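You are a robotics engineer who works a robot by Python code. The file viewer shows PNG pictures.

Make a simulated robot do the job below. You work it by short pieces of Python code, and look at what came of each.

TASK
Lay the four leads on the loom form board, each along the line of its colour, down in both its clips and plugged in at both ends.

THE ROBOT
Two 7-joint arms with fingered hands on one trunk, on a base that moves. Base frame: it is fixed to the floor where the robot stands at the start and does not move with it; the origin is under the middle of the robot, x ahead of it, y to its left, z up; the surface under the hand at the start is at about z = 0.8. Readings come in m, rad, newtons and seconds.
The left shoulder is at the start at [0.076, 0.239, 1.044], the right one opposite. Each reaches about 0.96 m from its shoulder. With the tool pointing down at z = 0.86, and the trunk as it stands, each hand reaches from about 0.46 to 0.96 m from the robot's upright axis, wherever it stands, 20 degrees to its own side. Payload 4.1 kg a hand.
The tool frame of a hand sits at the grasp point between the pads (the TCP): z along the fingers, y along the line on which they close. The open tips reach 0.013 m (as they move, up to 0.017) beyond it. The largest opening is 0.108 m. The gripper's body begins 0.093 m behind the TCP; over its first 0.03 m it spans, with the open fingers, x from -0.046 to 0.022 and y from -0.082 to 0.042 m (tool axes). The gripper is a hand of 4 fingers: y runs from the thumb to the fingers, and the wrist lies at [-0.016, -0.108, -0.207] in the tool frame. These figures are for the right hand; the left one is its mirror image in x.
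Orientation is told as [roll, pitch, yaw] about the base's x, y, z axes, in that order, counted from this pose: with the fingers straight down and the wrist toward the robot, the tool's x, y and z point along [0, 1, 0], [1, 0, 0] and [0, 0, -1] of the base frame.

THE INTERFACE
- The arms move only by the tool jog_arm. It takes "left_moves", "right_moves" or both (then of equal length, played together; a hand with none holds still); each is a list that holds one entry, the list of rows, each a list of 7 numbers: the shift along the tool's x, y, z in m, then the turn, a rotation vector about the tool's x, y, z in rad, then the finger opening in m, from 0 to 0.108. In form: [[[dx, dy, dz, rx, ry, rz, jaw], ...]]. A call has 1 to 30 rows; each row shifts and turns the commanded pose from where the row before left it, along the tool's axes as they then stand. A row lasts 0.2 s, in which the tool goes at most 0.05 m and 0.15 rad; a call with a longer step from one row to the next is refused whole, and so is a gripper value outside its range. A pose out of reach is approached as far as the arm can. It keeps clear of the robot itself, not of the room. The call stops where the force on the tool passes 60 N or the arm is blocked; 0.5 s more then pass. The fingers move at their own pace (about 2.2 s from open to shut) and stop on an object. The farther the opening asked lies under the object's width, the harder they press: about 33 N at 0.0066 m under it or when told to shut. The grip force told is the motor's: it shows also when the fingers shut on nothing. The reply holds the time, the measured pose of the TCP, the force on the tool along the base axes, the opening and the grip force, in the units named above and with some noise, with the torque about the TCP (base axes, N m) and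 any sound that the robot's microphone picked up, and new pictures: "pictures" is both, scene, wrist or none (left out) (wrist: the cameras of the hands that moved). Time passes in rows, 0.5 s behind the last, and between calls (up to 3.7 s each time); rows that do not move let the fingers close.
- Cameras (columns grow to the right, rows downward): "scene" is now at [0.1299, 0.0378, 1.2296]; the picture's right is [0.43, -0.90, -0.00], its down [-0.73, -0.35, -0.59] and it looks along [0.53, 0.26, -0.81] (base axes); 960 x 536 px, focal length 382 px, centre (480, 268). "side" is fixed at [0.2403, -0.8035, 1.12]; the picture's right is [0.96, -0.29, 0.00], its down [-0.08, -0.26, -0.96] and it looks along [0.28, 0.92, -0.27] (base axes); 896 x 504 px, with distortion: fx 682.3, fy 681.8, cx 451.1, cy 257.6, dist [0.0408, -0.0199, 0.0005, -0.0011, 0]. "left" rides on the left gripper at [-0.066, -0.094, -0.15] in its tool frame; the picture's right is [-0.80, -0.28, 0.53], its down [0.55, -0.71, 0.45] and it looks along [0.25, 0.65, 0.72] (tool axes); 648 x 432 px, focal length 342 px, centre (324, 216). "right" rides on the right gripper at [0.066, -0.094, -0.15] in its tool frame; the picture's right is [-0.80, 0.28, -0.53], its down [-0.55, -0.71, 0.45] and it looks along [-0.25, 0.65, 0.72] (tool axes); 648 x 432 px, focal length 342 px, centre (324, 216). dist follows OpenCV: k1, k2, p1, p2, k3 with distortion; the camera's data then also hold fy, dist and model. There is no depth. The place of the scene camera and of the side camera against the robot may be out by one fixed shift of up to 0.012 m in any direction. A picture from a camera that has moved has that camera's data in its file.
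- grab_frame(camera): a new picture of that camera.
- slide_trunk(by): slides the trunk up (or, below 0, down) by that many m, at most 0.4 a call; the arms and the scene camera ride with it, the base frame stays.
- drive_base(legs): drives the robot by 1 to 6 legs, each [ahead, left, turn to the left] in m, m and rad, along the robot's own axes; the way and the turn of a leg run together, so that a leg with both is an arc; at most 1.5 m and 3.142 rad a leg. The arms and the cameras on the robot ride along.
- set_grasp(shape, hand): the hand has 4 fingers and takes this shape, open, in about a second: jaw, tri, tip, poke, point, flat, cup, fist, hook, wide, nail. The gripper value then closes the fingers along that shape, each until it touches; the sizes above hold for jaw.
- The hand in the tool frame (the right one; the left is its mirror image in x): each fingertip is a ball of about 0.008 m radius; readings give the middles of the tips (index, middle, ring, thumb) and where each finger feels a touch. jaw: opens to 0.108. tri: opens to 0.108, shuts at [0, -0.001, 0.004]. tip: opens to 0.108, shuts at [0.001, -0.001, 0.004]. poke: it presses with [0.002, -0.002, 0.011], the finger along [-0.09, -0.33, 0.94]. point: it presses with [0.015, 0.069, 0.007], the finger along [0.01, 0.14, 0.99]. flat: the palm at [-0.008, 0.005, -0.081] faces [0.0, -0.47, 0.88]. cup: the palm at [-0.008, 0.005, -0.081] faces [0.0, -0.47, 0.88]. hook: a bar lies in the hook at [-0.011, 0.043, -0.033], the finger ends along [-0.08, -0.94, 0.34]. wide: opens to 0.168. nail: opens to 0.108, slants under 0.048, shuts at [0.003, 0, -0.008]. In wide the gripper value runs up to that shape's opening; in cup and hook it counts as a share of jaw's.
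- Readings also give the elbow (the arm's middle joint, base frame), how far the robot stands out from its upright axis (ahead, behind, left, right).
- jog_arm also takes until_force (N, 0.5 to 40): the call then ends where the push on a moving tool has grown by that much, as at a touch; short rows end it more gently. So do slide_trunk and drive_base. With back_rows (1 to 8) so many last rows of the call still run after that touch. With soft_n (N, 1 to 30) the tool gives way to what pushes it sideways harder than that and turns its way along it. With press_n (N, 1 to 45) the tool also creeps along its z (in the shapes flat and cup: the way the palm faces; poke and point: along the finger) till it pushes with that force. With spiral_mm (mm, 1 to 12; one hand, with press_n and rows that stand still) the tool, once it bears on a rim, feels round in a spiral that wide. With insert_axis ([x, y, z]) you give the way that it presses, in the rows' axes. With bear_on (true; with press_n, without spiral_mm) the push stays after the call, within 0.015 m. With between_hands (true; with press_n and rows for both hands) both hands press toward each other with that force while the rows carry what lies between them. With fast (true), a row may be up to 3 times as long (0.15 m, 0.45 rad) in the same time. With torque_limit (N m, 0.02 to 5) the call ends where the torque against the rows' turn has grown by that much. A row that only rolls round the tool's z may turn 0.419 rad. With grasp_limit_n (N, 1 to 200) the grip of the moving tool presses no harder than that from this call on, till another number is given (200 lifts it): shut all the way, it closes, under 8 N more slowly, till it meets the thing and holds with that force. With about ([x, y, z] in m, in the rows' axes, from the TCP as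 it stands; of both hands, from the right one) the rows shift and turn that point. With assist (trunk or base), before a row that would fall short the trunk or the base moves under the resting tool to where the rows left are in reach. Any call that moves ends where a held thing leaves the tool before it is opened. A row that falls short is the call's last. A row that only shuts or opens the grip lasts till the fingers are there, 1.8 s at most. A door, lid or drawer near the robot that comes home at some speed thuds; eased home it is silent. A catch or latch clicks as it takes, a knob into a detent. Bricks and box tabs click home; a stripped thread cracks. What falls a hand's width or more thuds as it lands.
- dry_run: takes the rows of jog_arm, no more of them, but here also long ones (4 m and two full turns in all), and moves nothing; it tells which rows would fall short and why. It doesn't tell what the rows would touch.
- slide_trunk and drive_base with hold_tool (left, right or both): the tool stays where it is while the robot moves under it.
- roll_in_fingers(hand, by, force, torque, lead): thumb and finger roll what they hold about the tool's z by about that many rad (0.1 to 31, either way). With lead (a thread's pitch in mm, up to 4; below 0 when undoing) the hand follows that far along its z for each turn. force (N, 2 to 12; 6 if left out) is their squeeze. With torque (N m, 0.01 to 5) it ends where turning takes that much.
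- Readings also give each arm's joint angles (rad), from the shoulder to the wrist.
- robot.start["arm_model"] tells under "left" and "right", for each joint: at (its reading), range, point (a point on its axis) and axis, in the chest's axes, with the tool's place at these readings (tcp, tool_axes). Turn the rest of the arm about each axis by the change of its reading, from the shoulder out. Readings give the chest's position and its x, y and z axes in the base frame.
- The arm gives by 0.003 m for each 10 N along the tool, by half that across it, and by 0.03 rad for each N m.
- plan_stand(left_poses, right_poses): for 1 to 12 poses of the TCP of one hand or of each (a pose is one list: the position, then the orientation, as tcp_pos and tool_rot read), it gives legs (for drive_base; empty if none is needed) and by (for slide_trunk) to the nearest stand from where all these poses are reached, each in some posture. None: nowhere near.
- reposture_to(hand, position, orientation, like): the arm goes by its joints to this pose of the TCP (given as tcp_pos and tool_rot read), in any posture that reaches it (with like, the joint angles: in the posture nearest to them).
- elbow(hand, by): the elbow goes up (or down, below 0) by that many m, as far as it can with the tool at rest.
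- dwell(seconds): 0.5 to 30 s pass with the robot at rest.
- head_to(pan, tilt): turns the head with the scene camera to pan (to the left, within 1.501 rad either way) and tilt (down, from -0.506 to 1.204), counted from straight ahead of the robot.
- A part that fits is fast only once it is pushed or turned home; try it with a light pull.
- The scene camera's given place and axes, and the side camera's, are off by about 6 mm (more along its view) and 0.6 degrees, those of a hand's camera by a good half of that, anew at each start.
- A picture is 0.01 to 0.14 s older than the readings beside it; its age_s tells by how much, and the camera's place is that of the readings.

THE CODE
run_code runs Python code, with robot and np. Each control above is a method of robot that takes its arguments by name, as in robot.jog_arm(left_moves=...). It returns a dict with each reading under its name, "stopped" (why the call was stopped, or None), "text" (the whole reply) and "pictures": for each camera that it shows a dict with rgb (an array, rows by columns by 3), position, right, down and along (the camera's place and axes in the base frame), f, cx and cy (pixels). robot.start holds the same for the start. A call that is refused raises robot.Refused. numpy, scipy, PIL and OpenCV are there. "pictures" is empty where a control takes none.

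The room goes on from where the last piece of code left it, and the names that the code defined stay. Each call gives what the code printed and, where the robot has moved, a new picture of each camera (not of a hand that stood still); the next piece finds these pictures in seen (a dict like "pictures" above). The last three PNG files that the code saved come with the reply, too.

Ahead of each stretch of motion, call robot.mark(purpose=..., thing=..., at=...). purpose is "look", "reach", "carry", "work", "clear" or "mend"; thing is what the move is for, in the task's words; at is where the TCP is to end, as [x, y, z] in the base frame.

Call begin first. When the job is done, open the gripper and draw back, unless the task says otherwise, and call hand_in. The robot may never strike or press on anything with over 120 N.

Request:
begin()

```text
The code runs in /workdir/runs/start0.
clock: 0.0
left_tcp_pos: [0.4876, 0.4671, 1.0419]
left_tool_rot: [-0.002, 0.003, 0.001]
left_wrist_force: [0.0, -0.4, 0.1]
left_torque: [-0.02, 0.0, -0.02]
left_gripper_width: 0.1076
left_grasp_force: 0.0
left_shape: jaw
left_fingertips: [[-0.0084, 0.0607, 0.0036], [0.0105, 0.0625, 0.0035], [0.0281, 0.062, -0.0006], [0.0066, -0.0617, 0.0022]]
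left_joint angles: [0.258, 1.511, 0.414, 2.224, 1.504, -1.637, 0.693]
left_elbow: [0.1357, 0.6188, 1.043]
right_tcp_pos: [0.6324, -0.1293, 1.1056]
right_tool_rot: [0.0, 0.002, 0.0]
right_wrist_force: [-0.5, -0.3, 0.0]
right_torque: [0.0, -0.01, 0.01]
right_gripper_width: 0.1078
right_grasp_force: 0.0
right_shape: jaw
right_fingertips: [[0.0093, 0.061, 0.0032], [-0.01, 0.0617, 0.0038], [-0.0282, 0.0626, 0.0008], [-0.0071, -0.0609, 0.0018]]
right_joint angles: [1.655, 0.962, -0.846, 1.58, -1.855, 1.724, -2.239]
right_elbow: [0.404, -0.424, 1.1732]
trunk travel left (down, up): [-0.55, 0.39]
robot x, y, heading: [0.0041, -0.0038, -0.001]
stands out: [0.715, 0.289, 0.695, 0.505]
chest position: [0.0039, 0.0008, 1.0433]
chest axes: [[1.0, 0.0, -0.0035], [0.0, 1.0, -0.0012], [0.0035, 0.0012, 1.0]]
head pan, tilt: [0.449, 0.939]
at 0 s; pictures: scene, right, left, side
```

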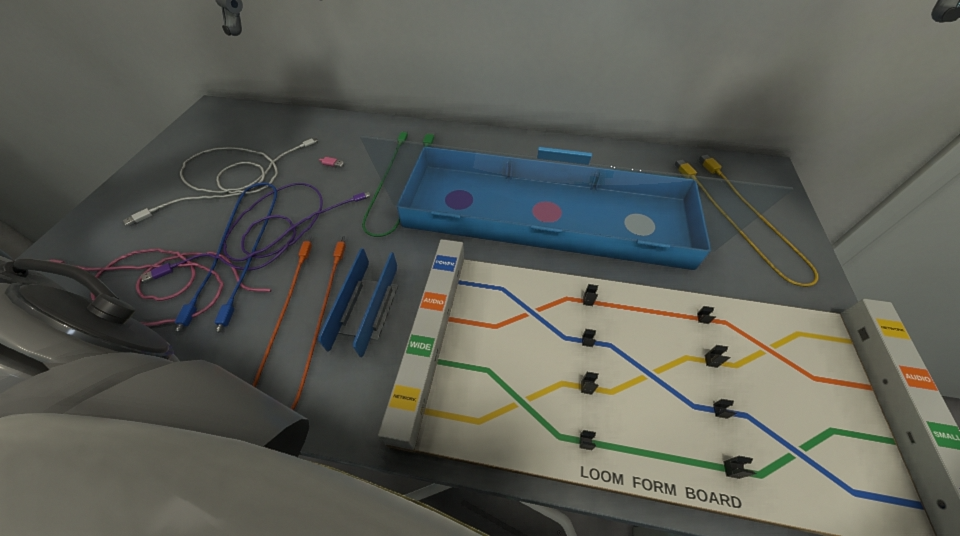

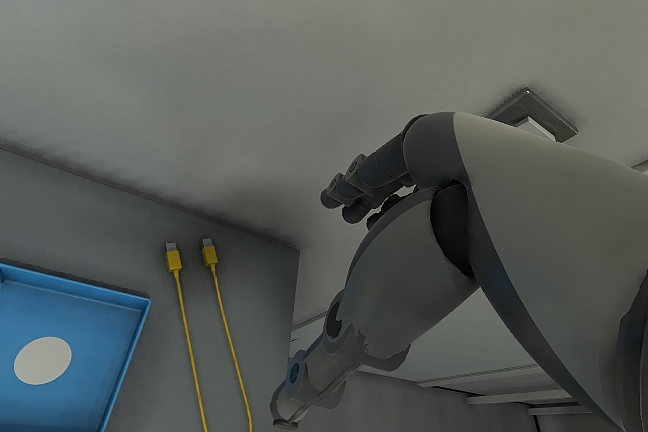

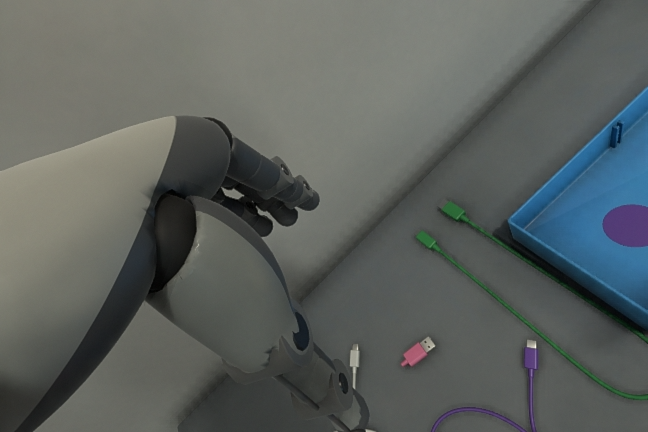

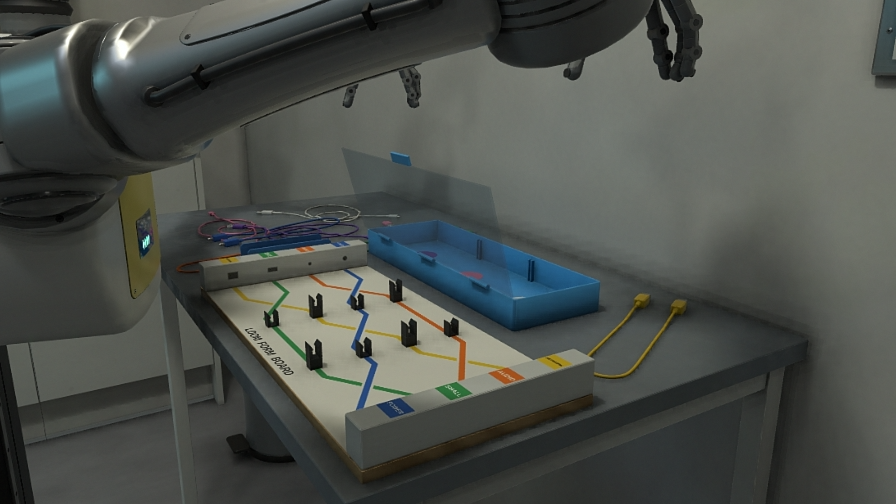

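```python
import os, json
from PIL import Image
import cv2
print(os.getcwd(), os.listdir('.'))
s=robot.start
for k,v in s.items():
    if k=='pictures':
        for c,p in v.items():
            print(c,{kk:(vv if kk!='rgb' else vv.shape) for kk,vv in p.items()})
    elif k!='text': print(k,v)
print([m for m in dir(robot) if not m.startswith('_')])
```

```text
/workdir/runs/start0 ['now.json', '.link', '.new', '.mark', '.shown', 'printed.txt', 'pics']
stopped None
clock 0.0
left_tcp_pos [0.4876, 0.4671, 1.0419]
left_tool_rot [-0.002, 0.003, 0.001]
left_wrist_force [0.0, -0.4, 0.1]
left_torque [-0.02, 0.0, -0.02]
left_gripper_width 0.1076
left_grasp_force 0.0
left_shape jaw
left_fingertips [[-0.0084, 0.0607, 0.0036], [0.0105, 0.0625, 0.0035], [0.0281, 0.062, -0.0006], [0.0066, -0.0617, 0.0022]]
left_joint angles [0.258, 1.511, 0.414, 2.224, 1.504, -1.637, 0.693]
left_elbow [0.1357, 0.6188, 1.043]
right_tcp_pos [0.6324, -0.1293, 1.1056]
right_tool_rot [0.0, 0.002, 0.0]
right_wrist_force [-0.5, -0.3, 0.0]
right_torque [0.0, -0.01, 0.01]
right_gripper_width 0.1078
right_grasp_force 0.0
right_shape jaw
right_fingertips [[0.0093, 0.061, 0.0032], [-0.01, 0.0617, 0.0038], [-0.0282, 0.0626, 0.0008], [-0.0071, -0.0609, 0.0018]]
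right_joint angles [1.655, 0.962, -0.846, 1.58, -1.855, 1.724, -2.239]
right_elbow [0.404, -0.424, 1.1732]
trunk travel left (down, up) [-0.55, 0.39]
robot x, y, heading [0.0041, -0.0038, -0.001]
stands out [0.715, 0.289, 0.695, 0.505]
chest position [0.0039, 0.0008, 1.0433]
chest axes [[1.0, 0.0, -0.0035], [0.0, 1.0, -0.0012], [0.0035, 0.0012, 1.0]]
head pan, tilt [0.449, 0.939]
scene {'position': array([0.1299, 0.0378, 1.2296]), 'right': array([ 4.335e-01, -9.012e-01, -4.000e-04]), 'down': array([-0.729 , -0.3504, -0.588 ]), 'along': array([ 0.5298,  0.2552, -0.8088]), 'f': 381.7, 'cx': 480.0, 'cy': 268.0, 'age_s': 0.04, 'rgb': (536, 960, 3)}
right {'position': array([ 0.5387, -0.0632,  1.2562]), 'right': array([ 0.2837, -0.7974,  0.5326]), 'down': array([-0.7059, -0.5495, -0.4468]), 'along': array([ 0.649 , -0.2491, -0.7189]), 'f': 342.1, 'cx': 324.0, 'cy': 216.0, 'age_s': 0.027, 'rgb': (432, 648, 3)}
left {'position': array([0.3932, 0.4028, 1.1925]), 'right': array([-0.2836, -0.7992, -0.53  ]), 'down': array([-0.7067,  0.5477, -0.4479]), 'along': array([ 0.6482,  0.2475, -0.7201]), 'f': 342.1, 'cx': 324.0, 'cy': 216.0, 'age_s': 0.028, 'rgb': (432, 648, 3)}
side {'position': array([ 0.2403, -0.8035,  1.12  ]), 'right': array([ 0.9578, -0.2873,  0.    ]), 'down': array([-0.0783, -0.2611, -0.9621]), 'along': array([ 0.2764,  0.9216, -0.2726]), 'f': 682.3, 'cx': 451.1, 'cy': 257.6, 'fy': 681.8, 'dist': array([ 0.0408, -0.0199,  0.0005, -0.0011,  0.    ]), 'model': 'radial', 'age_s': 0.028, 'rgb': (504, 896, 3)}
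arm_model {'left': {'at': [0.25848, 1.5118, 0.41364, 2.22372, 1.50482, -1.63694, 0.69324], 'range': [[-1.15192, 2.96706], [-0.40143, 2.56563], [-2.56563, 2.56563], [0.03491, 2.51327], [-2.86234, 2.86234], [-2.00713, 2.00713], [-3.00197, 3.00197]], 'point': [[0.0663, 0.1644, 0.0007], [0.0719, 0.2378, 0.0015], [0.0822, 0.3521, -0.0038], [0.1312, 0.6174, 0.0032], [0.2087, 0.574, 0.0685], [0.3699, 0.4809, 0.2099], [0.4032, 0.481, 0.1661]], 'axis': [[0.001, -0.955, -0.2967], [0.9659, -0.0758, 0.2475], [-0.09, -0.9949, 0.0463], [0.6105, -0.0918, -0.7866], [-0.5703, 0.6382, -0.5171], [-0.5081, -0.7688, -0.3884], [-0.6063, -0.0011, 0.7952]], 'slides': [False, False, False, False, False, False, False], 'tcp': [0.4793, 0.465, 0.0035], 'tool_axes': [[-0.0001, 1.0, 0.0013], [1.0, 0.0001, 0.0056], [0.0056, 0.0013, -1.0]]}, 'right': {'at': [1.65544, 0.96203, -0.84614, 1.57865, -1.85494, 1.72386, -2.23978], 'range': [[-1.15192, 2.96706], [-0.40143, 2.56563], [-2.56563, 2.56563], [0.03491, 2.51327], [-2.86234, 2.86234], [-2.00713, 2.00713], [-3.00197, 3.00197]], 'point': [[0.0663, -0.1669, 0.0003], [0.0879, -0.2336, 0.0229], [0.1781, -0.2988, 0.0513], [0.4012, -0.4267, 0.1332], [0.4677, -0.3626, 0.1934], [0.5156, -0.1482, 0.2733], [0.549, -0.1481, 0.2296]], 'axis': [[-0.001, -0.9557, 0.2944], [0.0878, -0.2933, -0.952], [0.7851, -0.5678, 0.2474], [-0.4722, -0.2903, 0.8323], [0.3946, 0.7747, 0.4941], [-0.6242, 0.6206, -0.4746], [0.6063, 0.0016, -0.7952]], 'slides': [False, False, False, False, False, False, False], 'tcp': [0.625, -0.1316, 0.067], 'tool_axes': [[-0.0005, 1.0, 0.0016], [1.0, 0.0005, 0.0056], [0.0056, 0.0016, -1.0]]}}
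['Refused', 'start']
at 0 s; pictures: none, as the robot has not moved
```

```python
from scipy.spatial.transform import Rotation as Rot
P0={k:dict(v) for k,v in robot.start['pictures'].items()}
def crop(p,box,scale,name,gam=1.0):
    im=p['rgb'] if isinstance(p,dict) else p
    x0,y0,x1,y1=box
    a=im[y0:y1,x0:x1]
    if gam!=1.0: a=(255*(a/255.)**gam).astype(np.uint8)
    a=cv2.resize(a,None,fx=scale,fy=scale,interpolation=cv2.INTER_CUBIC)
    Image.fromarray(a).save(name)
def ray(p,u,v):
    if 'dist' in p and p.get('dist') is not None:
        K=np.array([[p['f'],0,p['cx']],[0,p.get('fy',p['f']),p['cy']],[0,0,1]])
        xy=cv2.undistortPoints(np.array([[[u,v]]],float),K,np.array(p['dist'],float))[0,0]
    else: xy=[(u-p['cx'])/p['f'],(v-p['cy'])/p['f']]
    d=np.array(p['along'])+xy[0]*np.array(p['right'])+xy[1]*np.array(p['down'])
    return np.array(p['position']),d/np.linalg.norm(d)
def onz(p,u,v,z):
    o,d=ray(p,u,v); return o+d*(z-o[2])/d[2]
def proj(p,X):
    X=np.atleast_2d(X)-np.array(p['position'])
    z=X@np.array(p['along']); x=X@np.array(p['right'])/z; y=X@np.array(p['down'])/z
    if 'dist' in p and p.get('dist') is not None:
        k1,k2,p1,p2,k3=p['dist']; r2=x*x+y*y; c=1+k1*r2+k2*r2*r2+k3*r2**3
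        x,y=x*c+2*p1*x*y+p2*(r2+2*x*x), y*c+p1*(r2+2*y*y)+2*p2*x*y
    return np.squeeze(np.stack([p['cx']+p['f']*x,p['cy']+p.get('fy',p['f'])*y],1))
def tri(obs):
    A=np.zeros((3,3));b=np.zeros(3);R=[]
    for p,u,v in obs:
        o,d=ray(p,u,v);M=np.eye(3)-np.outer(d,d);A+=M;b+=M@o;R.append((o,M))
    X=np.linalg.solve(A,b)
    return X,[float(np.linalg.norm(M@(X-o))) for o,M in R]
np.set_printoptions(precision=4,suppress=True,linewidth=160)
crop(P0['scene'],(360,220,960,536),2.5,'a.png',0.8)
crop(P0['scene'],(20,110,460,430),3.2,'b.png',0.7)
crop(P0['side'],(160,190,700,500),3,'c.png',0.7)
```

```text
at 0 s; pictures: a.png, b.png, c.png
```

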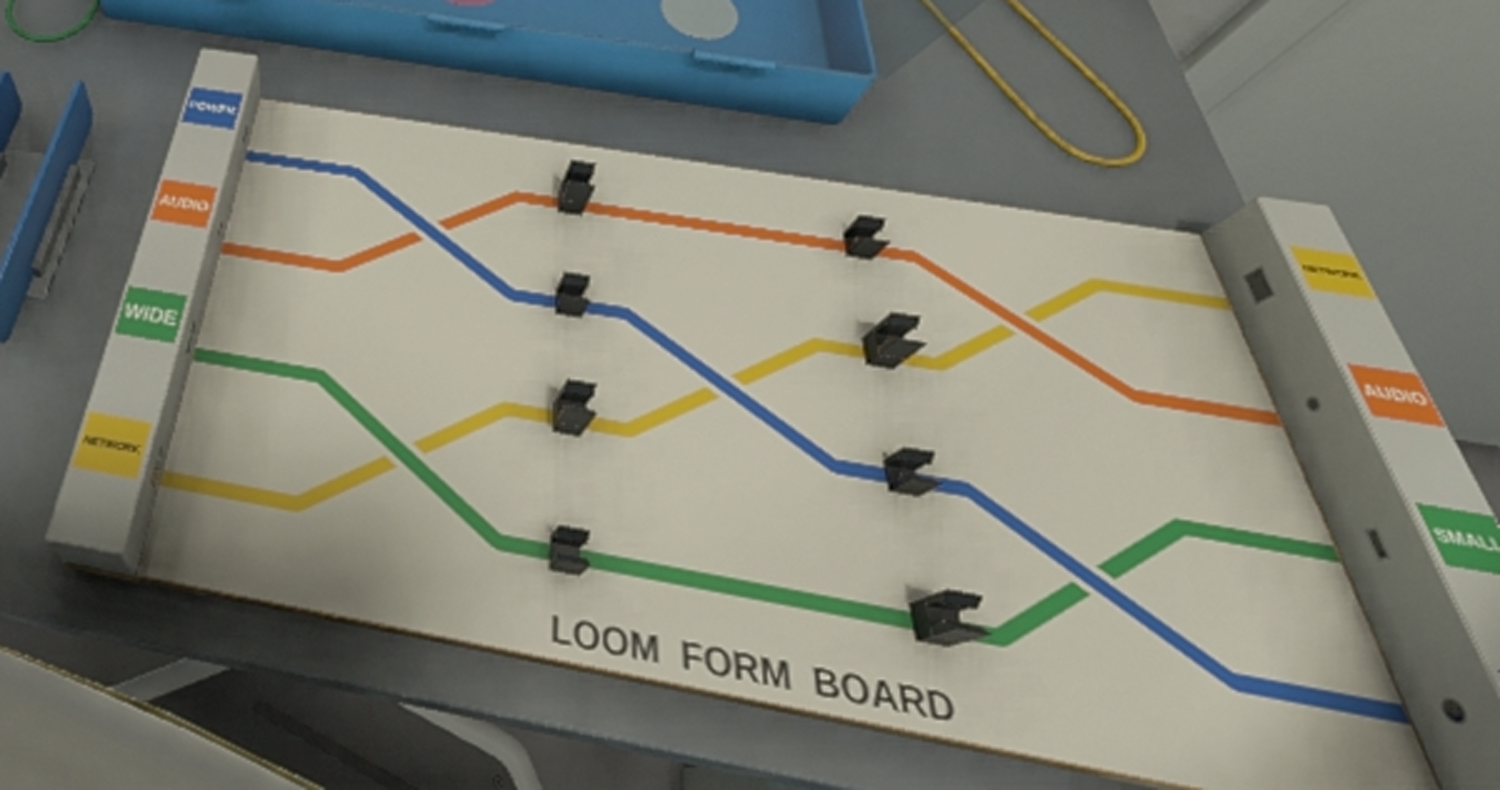

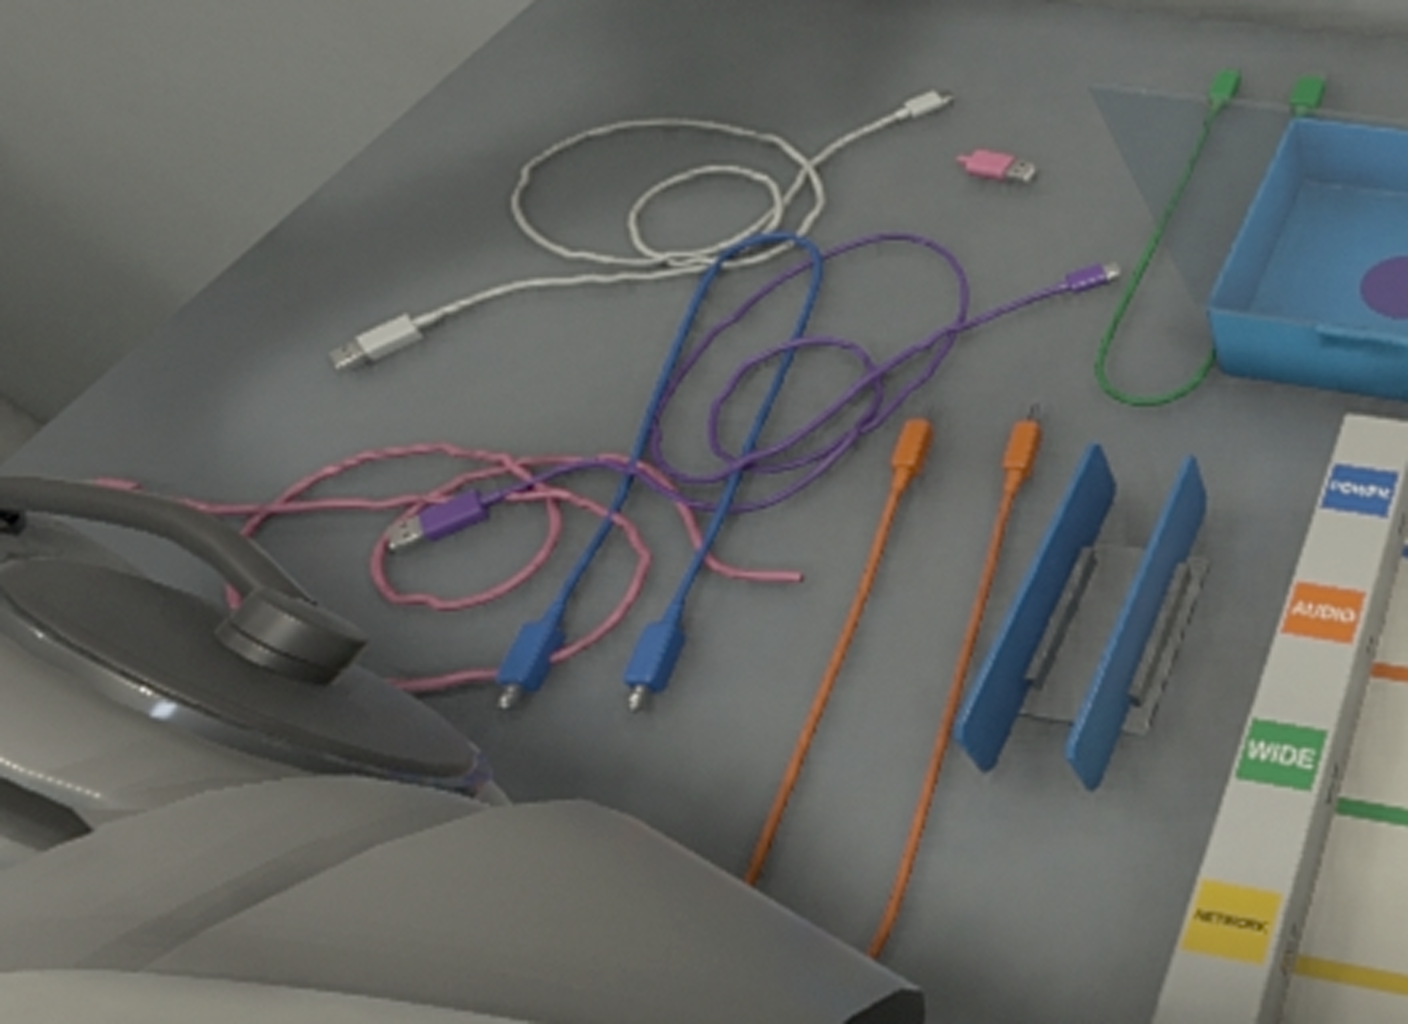

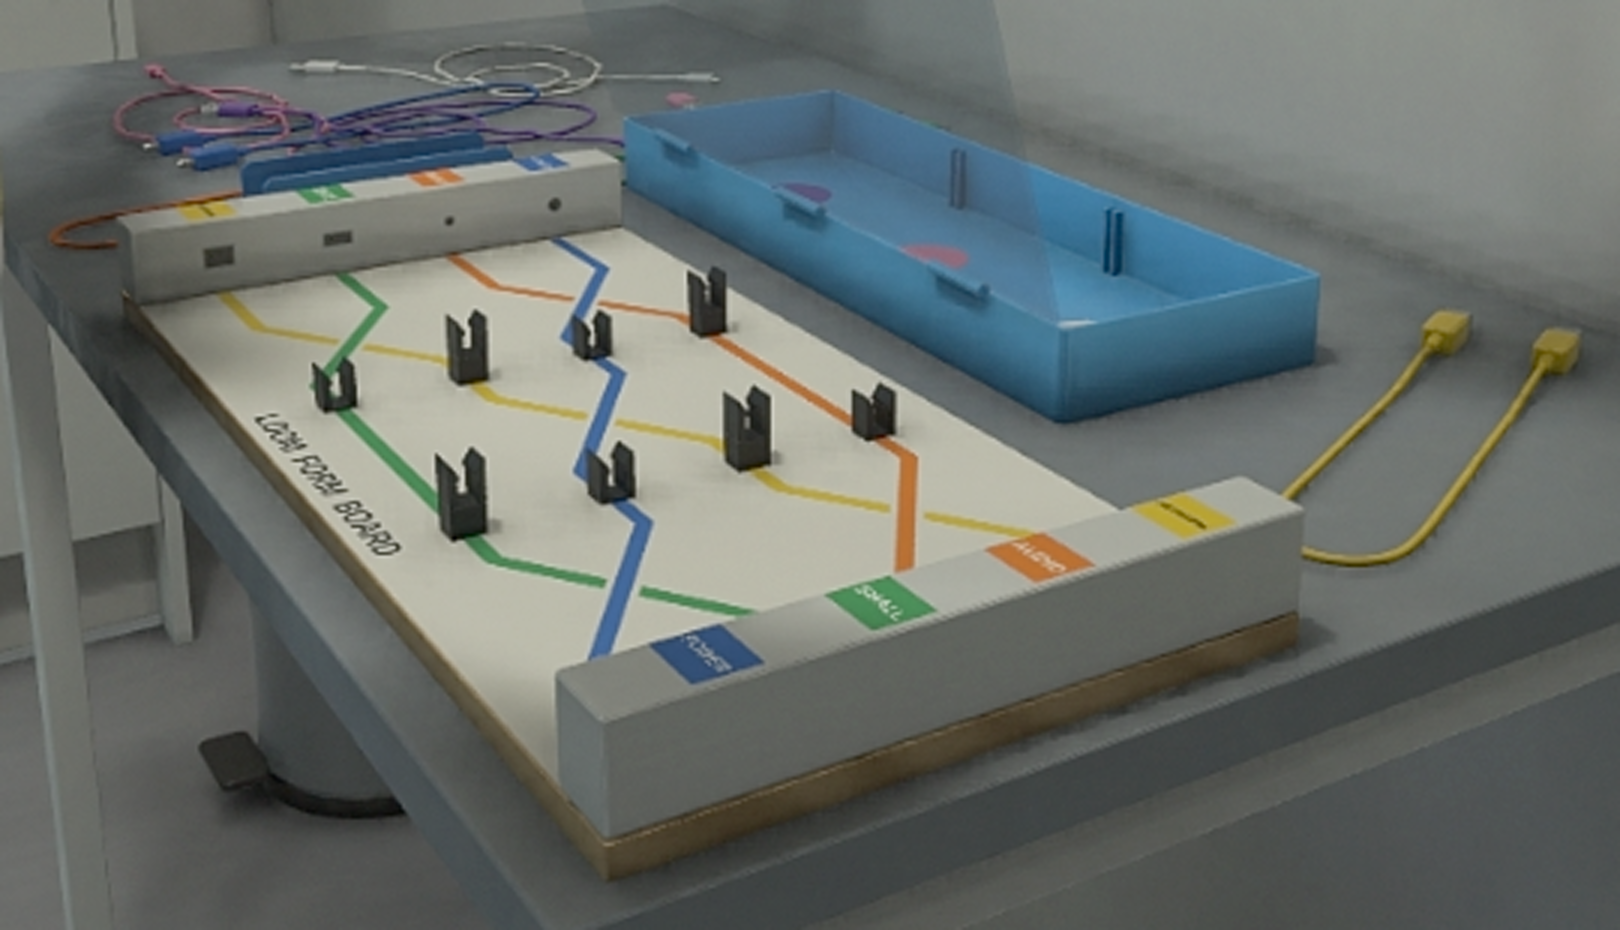

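```python
S,D=P0['scene'],P0['side']
def sa(u,v): return (S,360+(u+0.5)/2.5-0.5,220+(v+0.5)/2.5-0.5)
def sc(u,v): return (D,160+(u+0.5)/3-0.5,190+(v+0.5)/3-0.5)
pairs={'blue bend L':((355,172),(603,269)),'or bend L':((341,267),(499,288)),'gr bend L':((320,375),(383,306)),'ye bend L':((297,504),(260,328)),
'or bend R':((913,256),(909,457)),'blue bend 2':((626,313),(619,373)),'blue b3':((835,466),(580,471)),'blue b4':((968,489),(647,523)),'gr b':((1000,640),(495,559)),'ye b2':((630,431),(497,398)),'ye b4':((940,365),(780,487)),
'Lblock far top in':((258,57),(620,160)),'Rblock far top in':((1259,199),(1243,477)),'Rblock far top out':((1328,207),(1303,507)),'L near top in':((127,551),(133,229)),
'lab power L':((212,108),(540,162)),'lab aud L':((183,204),(436,178)),'lab wide':((151,315),(326,193)),'lab net':((112,445),(207,211)),'lab net R':((1333,273),(1186,517)),'lab aud R':((1394,395),(1041,557))}
for k,(a,b) in pairs.items():
    X,e=tri([sa(*a),sc(*b)]);print(k,X,np.round(e,4))
for k,(u,v) in {'yel1':(686,168),'yel2':(711,163),'yel loop':(805,285),'gr1':(403,137),'gr2':(429,139),'or1':(305,249),'or2':(339,250),'bl1':(186,314),'bl2':(225,314),'tblcorner':(790,156),'tblc2':(205,96)}.items(): print(k,onz(S,u,v,0.805))
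print(tri([(S,686,168),(D,642,300),(P0['right'],174,260)]),tri([(S,711,163),(D,679,307),(P0['right'],210,255)]))
print(tri([(S,403,137),(P0['left'],427,242)]),tri([(S,429,139),(P0['left'],454,211)]))
```

```text
blue bend L [0.3825 0.128  0.8219] [0.0022 0.0022]
or bend L [0.3309 0.1123 0.822 ] [0.0028 0.0028]
gr bend L [0.2778 0.0986 0.8232] [0.0027 0.0027]
ye bend L [0.2245 0.084  0.8232] [0.003 0.003]
or bend R [ 0.4537 -0.1328  0.822 ] [0.0016 0.0016]
blue bend 2 [ 0.3652 -0.016   0.8226] [0.0021 0.0021]
blue b3 [ 0.3345 -0.1121  0.8229] [0.0019 0.0019]
blue b4 [ 0.3492 -0.1631  0.8225] [0.0023 0.0023]
gr b [ 0.2955 -0.1771  0.823 ] [0.003 0.003]
ye b2 [ 0.3131 -0.0312  0.823 ] [0.003 0.003]
ye b4 [ 0.4004 -0.1482  0.8232] [0.0018 0.0018]
Lblock far top in [0.403  0.1926 0.8578] [0.0024 0.0024]
Rblock far top in [ 0.5255 -0.2579  0.857 ] [0.0015 0.0015]
Rblock far top out [ 0.5327 -0.2848  0.8578] [0.001 0.001]
L near top in [0.1745 0.128  0.8604] [0.0026 0.0026]
lab power L [0.3637 0.1975 0.8587] [0.0022 0.0022]
lab aud L [0.3109 0.1834 0.8582] [0.0025 0.0025]
lab wide [0.2581 0.1682 0.8589] [0.003 0.003]
lab net [0.205  0.1539 0.8588] [0.0028 0.0028]
lab net R [ 0.4946 -0.282   0.858 ] [0.0012 0.0012]
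lab aud R [ 0.4418 -0.2962  0.8584] [0.0015 0.0015]
yel1 [ 0.7488 -0.0525  0.805 ]
yel2 [ 0.7811 -0.0893  0.805 ]
yel loop [ 0.5703 -0.2304  0.805 ]
gr1 [0.6144 0.4277 0.805 ]
gr2 [0.6298 0.3817 0.805 ]
or1 [0.33   0.4114 0.805 ]
or2 [0.3496 0.3665 0.805 ]
bl1 [0.1821 0.4758 0.805 ]
bl2 [0.2035 0.4313 0.805 ]
tblcorner [ 0.8608 -0.2116  0.805 ]
tblc2 [0.5564 0.8677 0.805 ]
(array([ 0.7299, -0.0505,  0.817 ]), [0.0010614367743275064, 0.0018380855293538565, 0.0023162542922340427]) (array([ 0.762 , -0.0858,  0.8161]), [0.0011544217108669266, 0.0021464248864123537, 0.0029439599014884845])
(array([0.6069, 0.4226, 0.8106]), [0.0009143856901667509, 0.0009143856901667916]) (array([0.6222, 0.3762, 0.8117]), [0.0002158434450943269, 0.00021584344509439156])
at 0 s; pictures: none, as the robot has not moved
```

```python
import time
def avg(cam,n=6):
    ims=[];p=None
    for i in range(n):
        r=robot.grab_frame(camera=cam)
        p=r['pictures'][cam] if 'pictures' in r else r
        ims.append(p['rgb'].astype(np.float32))
    q=dict(p);q['rgb']=np.clip(np.mean(ims,0)+0.5,0,255).astype(np.uint8);q['clock']=r.get('clock')
    return q
t=time.time()
r=robot.grab_frame(camera='scene');print(r.keys(),r['text'],time.time()-t)
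A0={c:avg(c,6) for c in ['scene','side','left','right']}
print(time.time()-t,A0['right']['clock'])
crop(A0['scene'],(130,150,350,340),6.5,'a.png',0.7)
crop(A0['side'],(250,270,480,380),7,'b.png',0.55)
crop(A0['side'],(170,195,380,295),7,'c.png',0.7)
```

```text
dict_keys(['stopped', 'text', 'taken', 'pictures']) taken 1.5561323165893555
18.31120276451111 None
at 0 s; pictures: a.png, b.png, c.png
```

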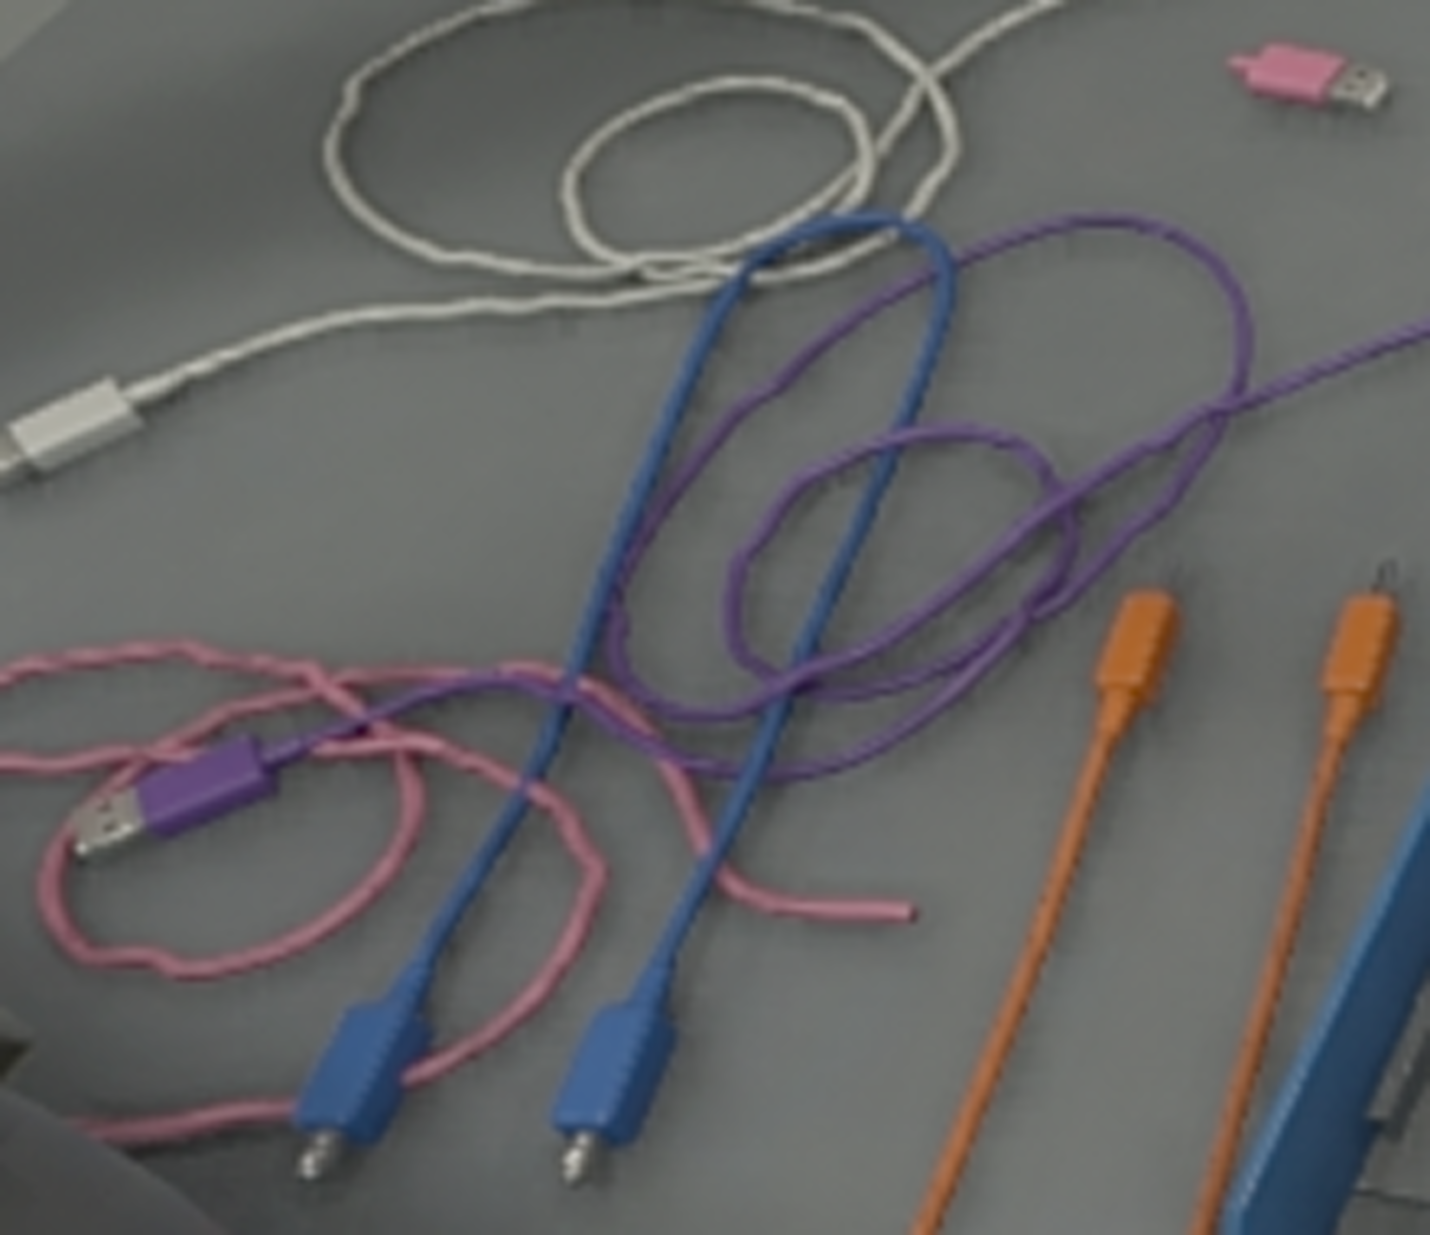

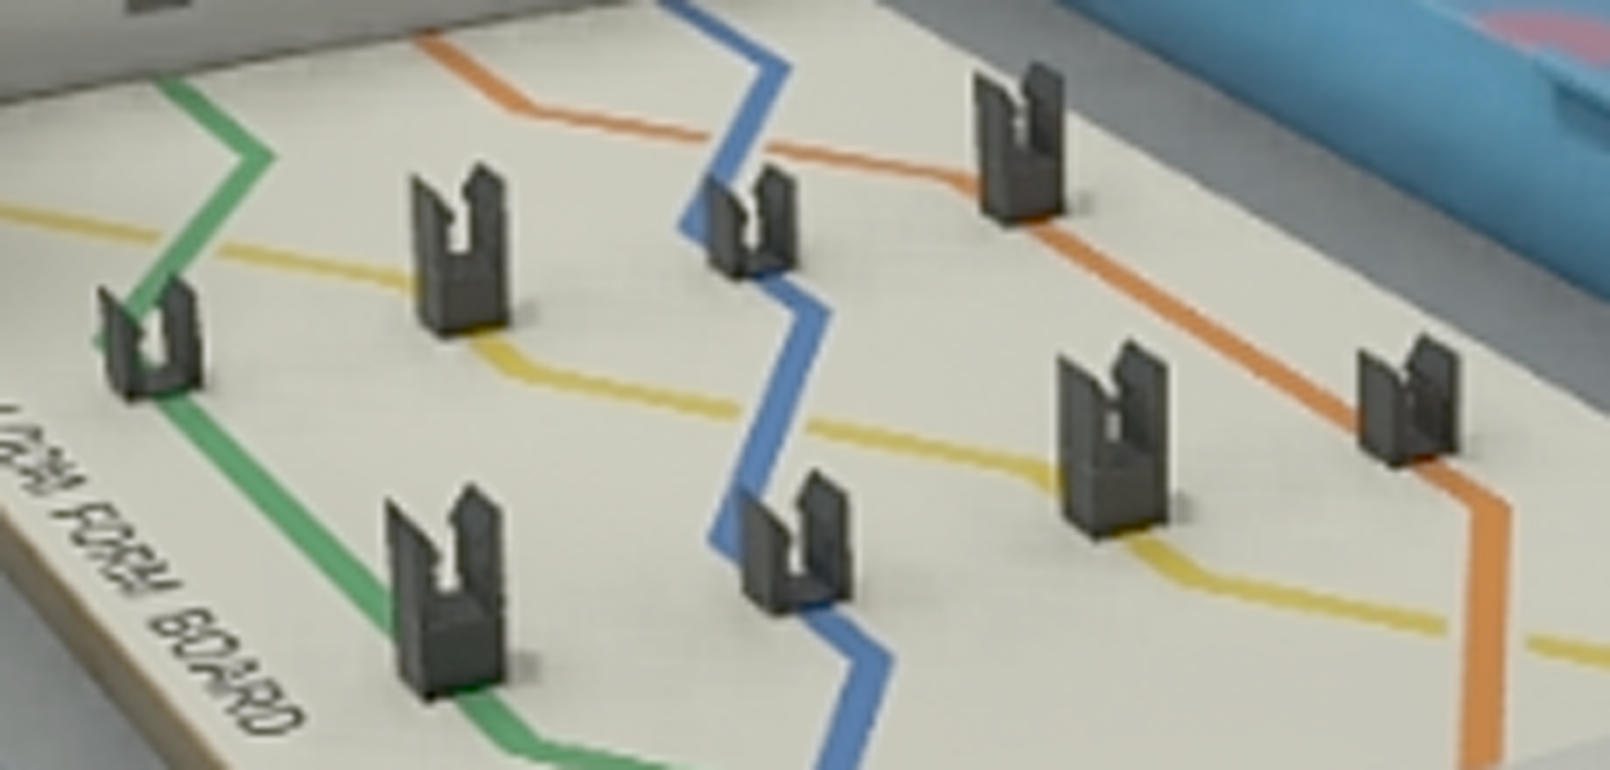

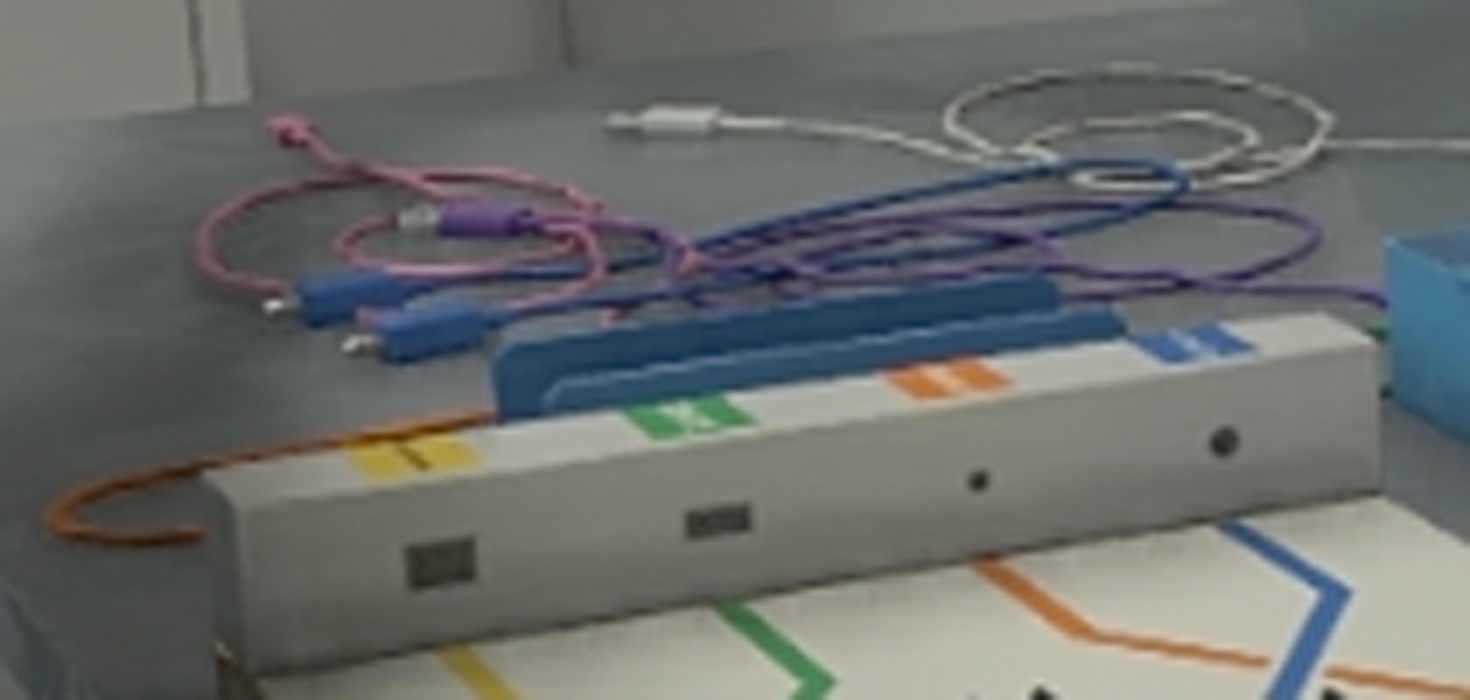

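```python
crop(A0['scene'],(340,110,840,300),3.2,'a.png',0.8)
crop(A0['side'],(320,130,720,350),4,'b.png',0.7)
a=cv2.resize(A0['right']['rgb'][225:305,150:240],None,fx=9,fy=9,interpolation=cv2.INTER_CUBIC)
b=cv2.resize(A0['left']['rgb'][185:265,400:490],None,fx=9,fy=9,interpolation=cv2.INTER_CUBIC)
Image.fromarray((255*(np.hstack([a,b])/255.)**0.7).astype(np.uint8)).save('c.png')
```

```text
at 0 s; pictures: a.png, b.png, c.png
```

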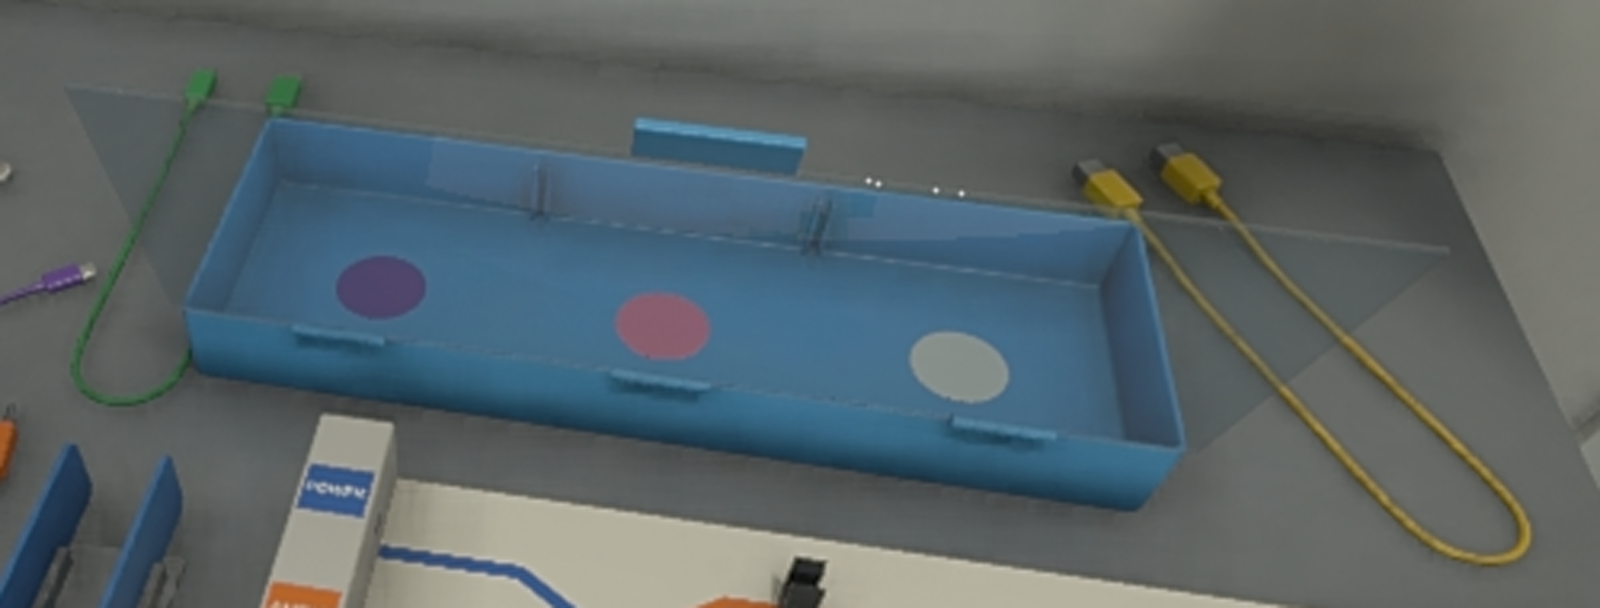

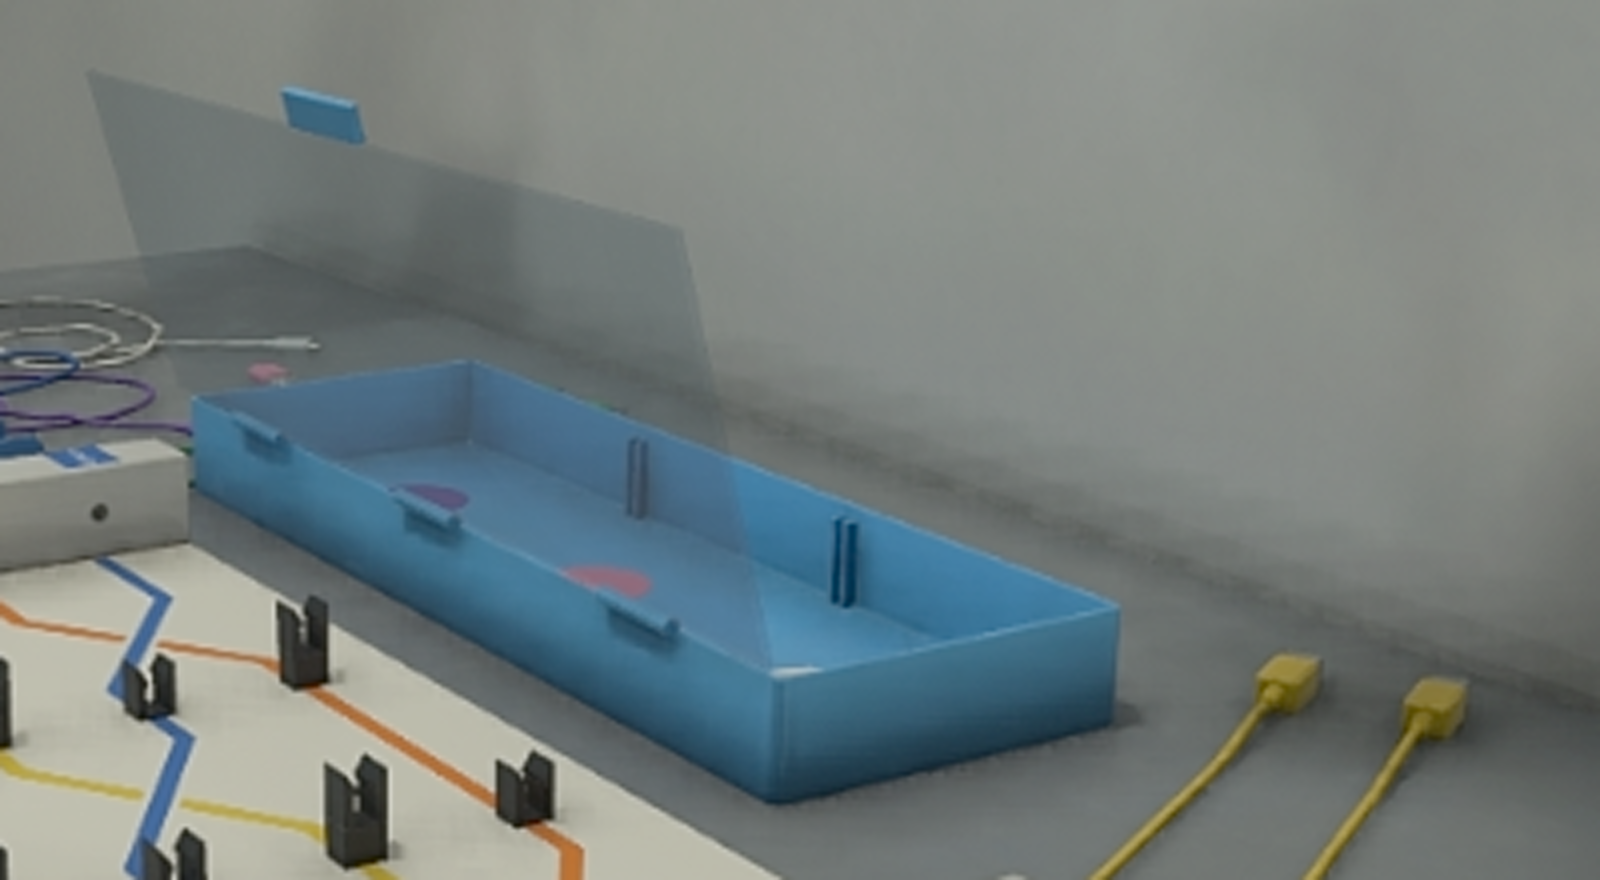

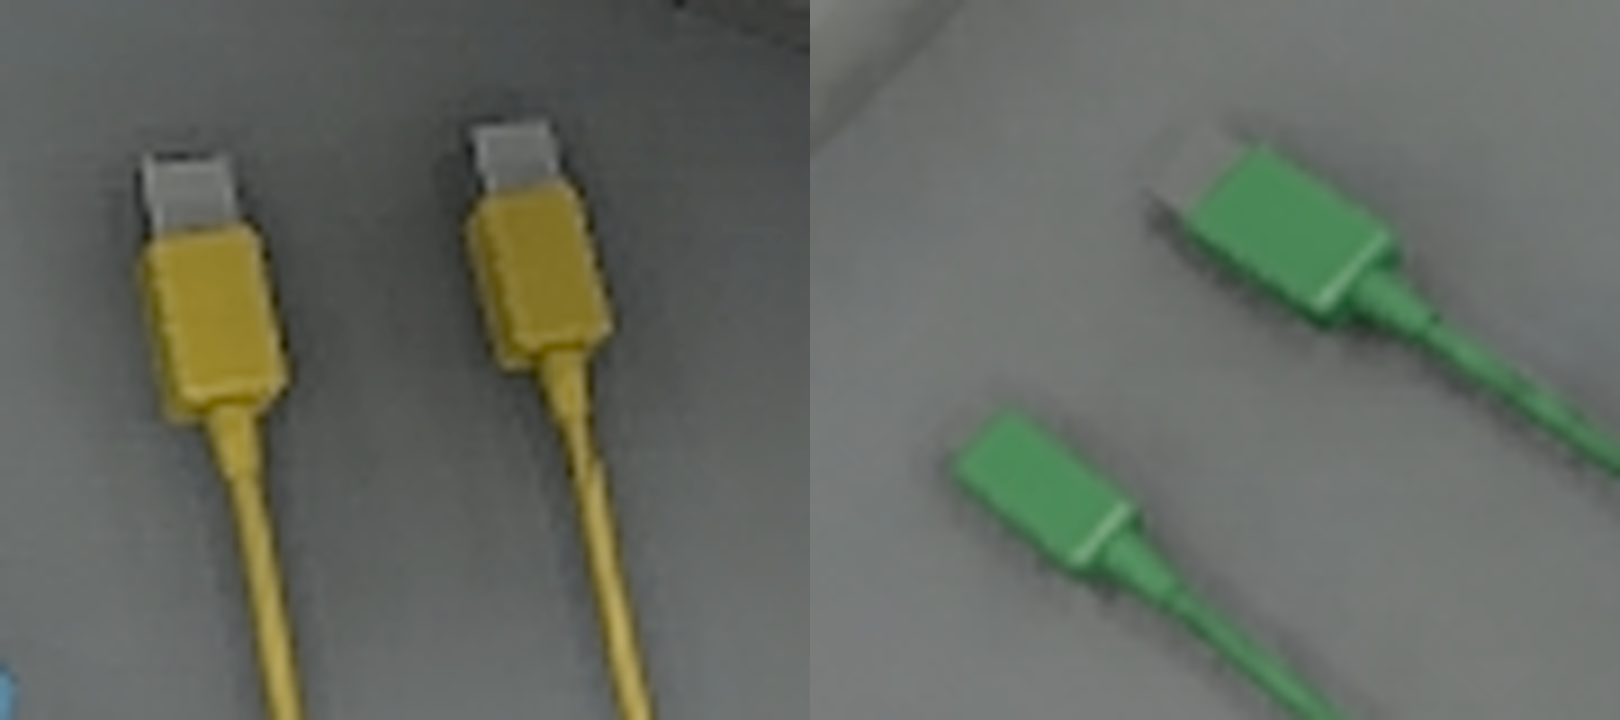

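```python
TH=np.radians(15.2)
Fv=np.array([np.cos(TH),np.sin(TH),0]);Lv=np.array([-np.sin(TH),np.cos(TH),0]);Zv=np.array([0,0,1.])
def T(X): X=np.array(X);return np.stack([X@Fv,X@Lv,X@Zv],-1)
def B(f,l,z): return f*Fv+l*Lv+z*Zv
def cp(p,x0,y0,s): return lambda u,v:(p,x0+(u+0.5)/s-0.5,y0+(v+0.5)/s-0.5)
s1=cp(S,340,110,3.2);d1=cp(D,320,130,4)
for k,(a,b) in {'lidTL':((66,87),(88,69)),'lidTR':((1448,251),(682,231)),'tabL':((636,119),(282,89)),'tabR':((806,138),(357,103)),'boxNL':((188,307),(193,399)),'boxNR':((1182,447),(778,680)),'boxFL':((271,119),(470,360)),'boxFR':((1140,225),(1118,606)),'boxNRb':((1136,509),(775,802))}.items():
    X,e=tri([s1(*a),d1(*b)]);print(k,T(X),np.round(e,4))
print(T(tri([(S,790,156),(D,808,341),(P0['right'],299,251)])[0]))
# lead lengths
def plen(pts): pts=np.array(pts);return np.linalg.norm(np.diff(pts,axis=0),axis=1).sum()
ye=[(1135,212),(1200,295),(1290,395),(1380,495),(1430,545),(1475,560),(1515,553),(1526,530),(1505,497),(1430,425),(1330,325),(1260,255),(1215,200)]
Y=[onz(*s1(*q),0.815) for q in ye];print('yellow cord',plen(Y));print(T(Y))
r1=cp(P0['right'],150,225,9)
for k,q,z in [('f1',(150,235),.823),('f2',(252,225),.823),('r1',(180,390),.823),('r2',(287,378),.823),('n1',(143,160),.821),('n2',(228,157),.821),('g1',(478,197),.823),('g2',(572,180),.823),('h1',(523,340),.823),('h2',(612,322),.823)]: print(k,T(onz(*r1(*q),z)))
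l1=cp(P0['left'],400-90,185,9)
for k,q,z in [('A f1',(1185,215),.819),('A f2',(1262,143),.819),('A r1',(1322,305),.819),('A r2',(1392,235),.819),('C f1',(955,465),.818),('C f2',(1010,408),.818),('C r1',(1078,562),.818),('C r2',(1132,507),.818)]: print(k,T(onz(*l1(*q),z)))
for k,(a,b) in pairs.items():
    X,e=tri([sa(*a),sc(*b)]);print(k,T(X))
```

```text
lidTL [0.4516 0.1867 0.9909] [0.0024 0.0024]
lidTR [ 0.449  -0.2313  0.9895] [0.0007 0.0007]
tabL [0.4468 0.0037 1.0042] [0.0003 0.0003]
tabR [ 0.4482 -0.0464  1.0041] [0.001 0.001]
boxNL [0.4914 0.1835 0.8522] [0.0013 0.0013]
boxNR [ 0.4883 -0.2285  0.8511] [0.0006 0.0006]
boxFL [0.626  0.1831 0.8524] [0.002 0.002]
boxFR [ 0.6217 -0.231   0.8519] [0.001 0.001]
boxNRb [ 0.4875 -0.2285  0.8118] [0.0016 0.0016]
[ 0.7692 -0.4228  0.8069]
yellow cord 0.4761916570262021
[[ 0.6774 -0.252   0.815 ]
 [ 0.6207 -0.2741  0.815 ]
 [ 0.5614 -0.3029  0.815 ]
 [ 0.5091 -0.3282  0.815 ]
 [ 0.4857 -0.3417  0.815 ]
 [ 0.4811 -0.3576  0.815 ]
 [ 0.4878 -0.3747  0.815 ]
 [ 0.5009 -0.3829  0.815 ]
 [ 0.5176 -0.3797  0.815 ]
 [ 0.5541 -0.3598  0.815 ]
 [ 0.6109 -0.3308  0.815 ]
 [ 0.6554 -0.3081  0.815 ]
 [ 0.6944 -0.2937  0.815 ]]
f1 [ 0.6953 -0.2264  0.823 ]
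f2 [ 0.7011 -0.2386  0.823 ]
r1 [ 0.6748 -0.2368  0.823 ]
r2 [ 0.6806 -0.2495  0.823 ]
n1 [ 0.7067 -0.2222  0.821 ]
n2 [ 0.711  -0.2327  0.821 ]
g1 [ 0.7157 -0.2671  0.823 ]
g2 [ 0.723  -0.2796  0.823 ]
h1 [ 0.696 -0.279  0.823]
h2 [ 0.7027 -0.2908  0.823 ]
A f1 [0.7098 0.2079 0.819 ]
A f2 [0.7094 0.1939 0.819 ]
A r1 [0.686  0.2068 0.819 ]
A r2 [0.6861 0.1941 0.819 ]
C f1 [0.708  0.2537 0.818 ]
C f2 [0.7083 0.243  0.818 ]
C r1 [0.6848 0.2528 0.818 ]
C r2 [0.685  0.2427 0.818 ]
blue bend L [0.4026 0.0232 0.8219]
or bend L [0.3487 0.0216 0.822 ]
gr bend L [0.2939 0.0223 0.8232]
ye bend L [0.2387 0.0222 0.8232]
or bend R [ 0.403  -0.2471  0.822 ]
blue bend 2 [ 0.3482 -0.1112  0.8226]
blue b3 [ 0.2934 -0.1959  0.8229]
blue b4 [ 0.2942 -0.2489  0.8225]
gr b [ 0.2387 -0.2484  0.823 ]
ye b2 [ 0.2939 -0.1122  0.823 ]
ye b4 [ 0.3475 -0.2479  0.8232]
Lblock far top in [0.4394 0.0802 0.8578]
Rblock far top in [ 0.4395 -0.3867  0.857 ]
Rblock far top out [ 0.4394 -0.4145  0.8578]
L near top in [0.202  0.0778 0.8604]
lab power L [0.4027 0.0953 0.8587]
lab aud L [0.3481 0.0955 0.8582]
lab wide [0.2932 0.0947 0.8589]
lab net [0.2381 0.0947 0.8588]
lab net R [ 0.4034 -0.4019  0.858 ]
lab aud R [ 0.3487 -0.4017  0.8584]
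at 0 s; pictures: none, as the robot has not moved
```

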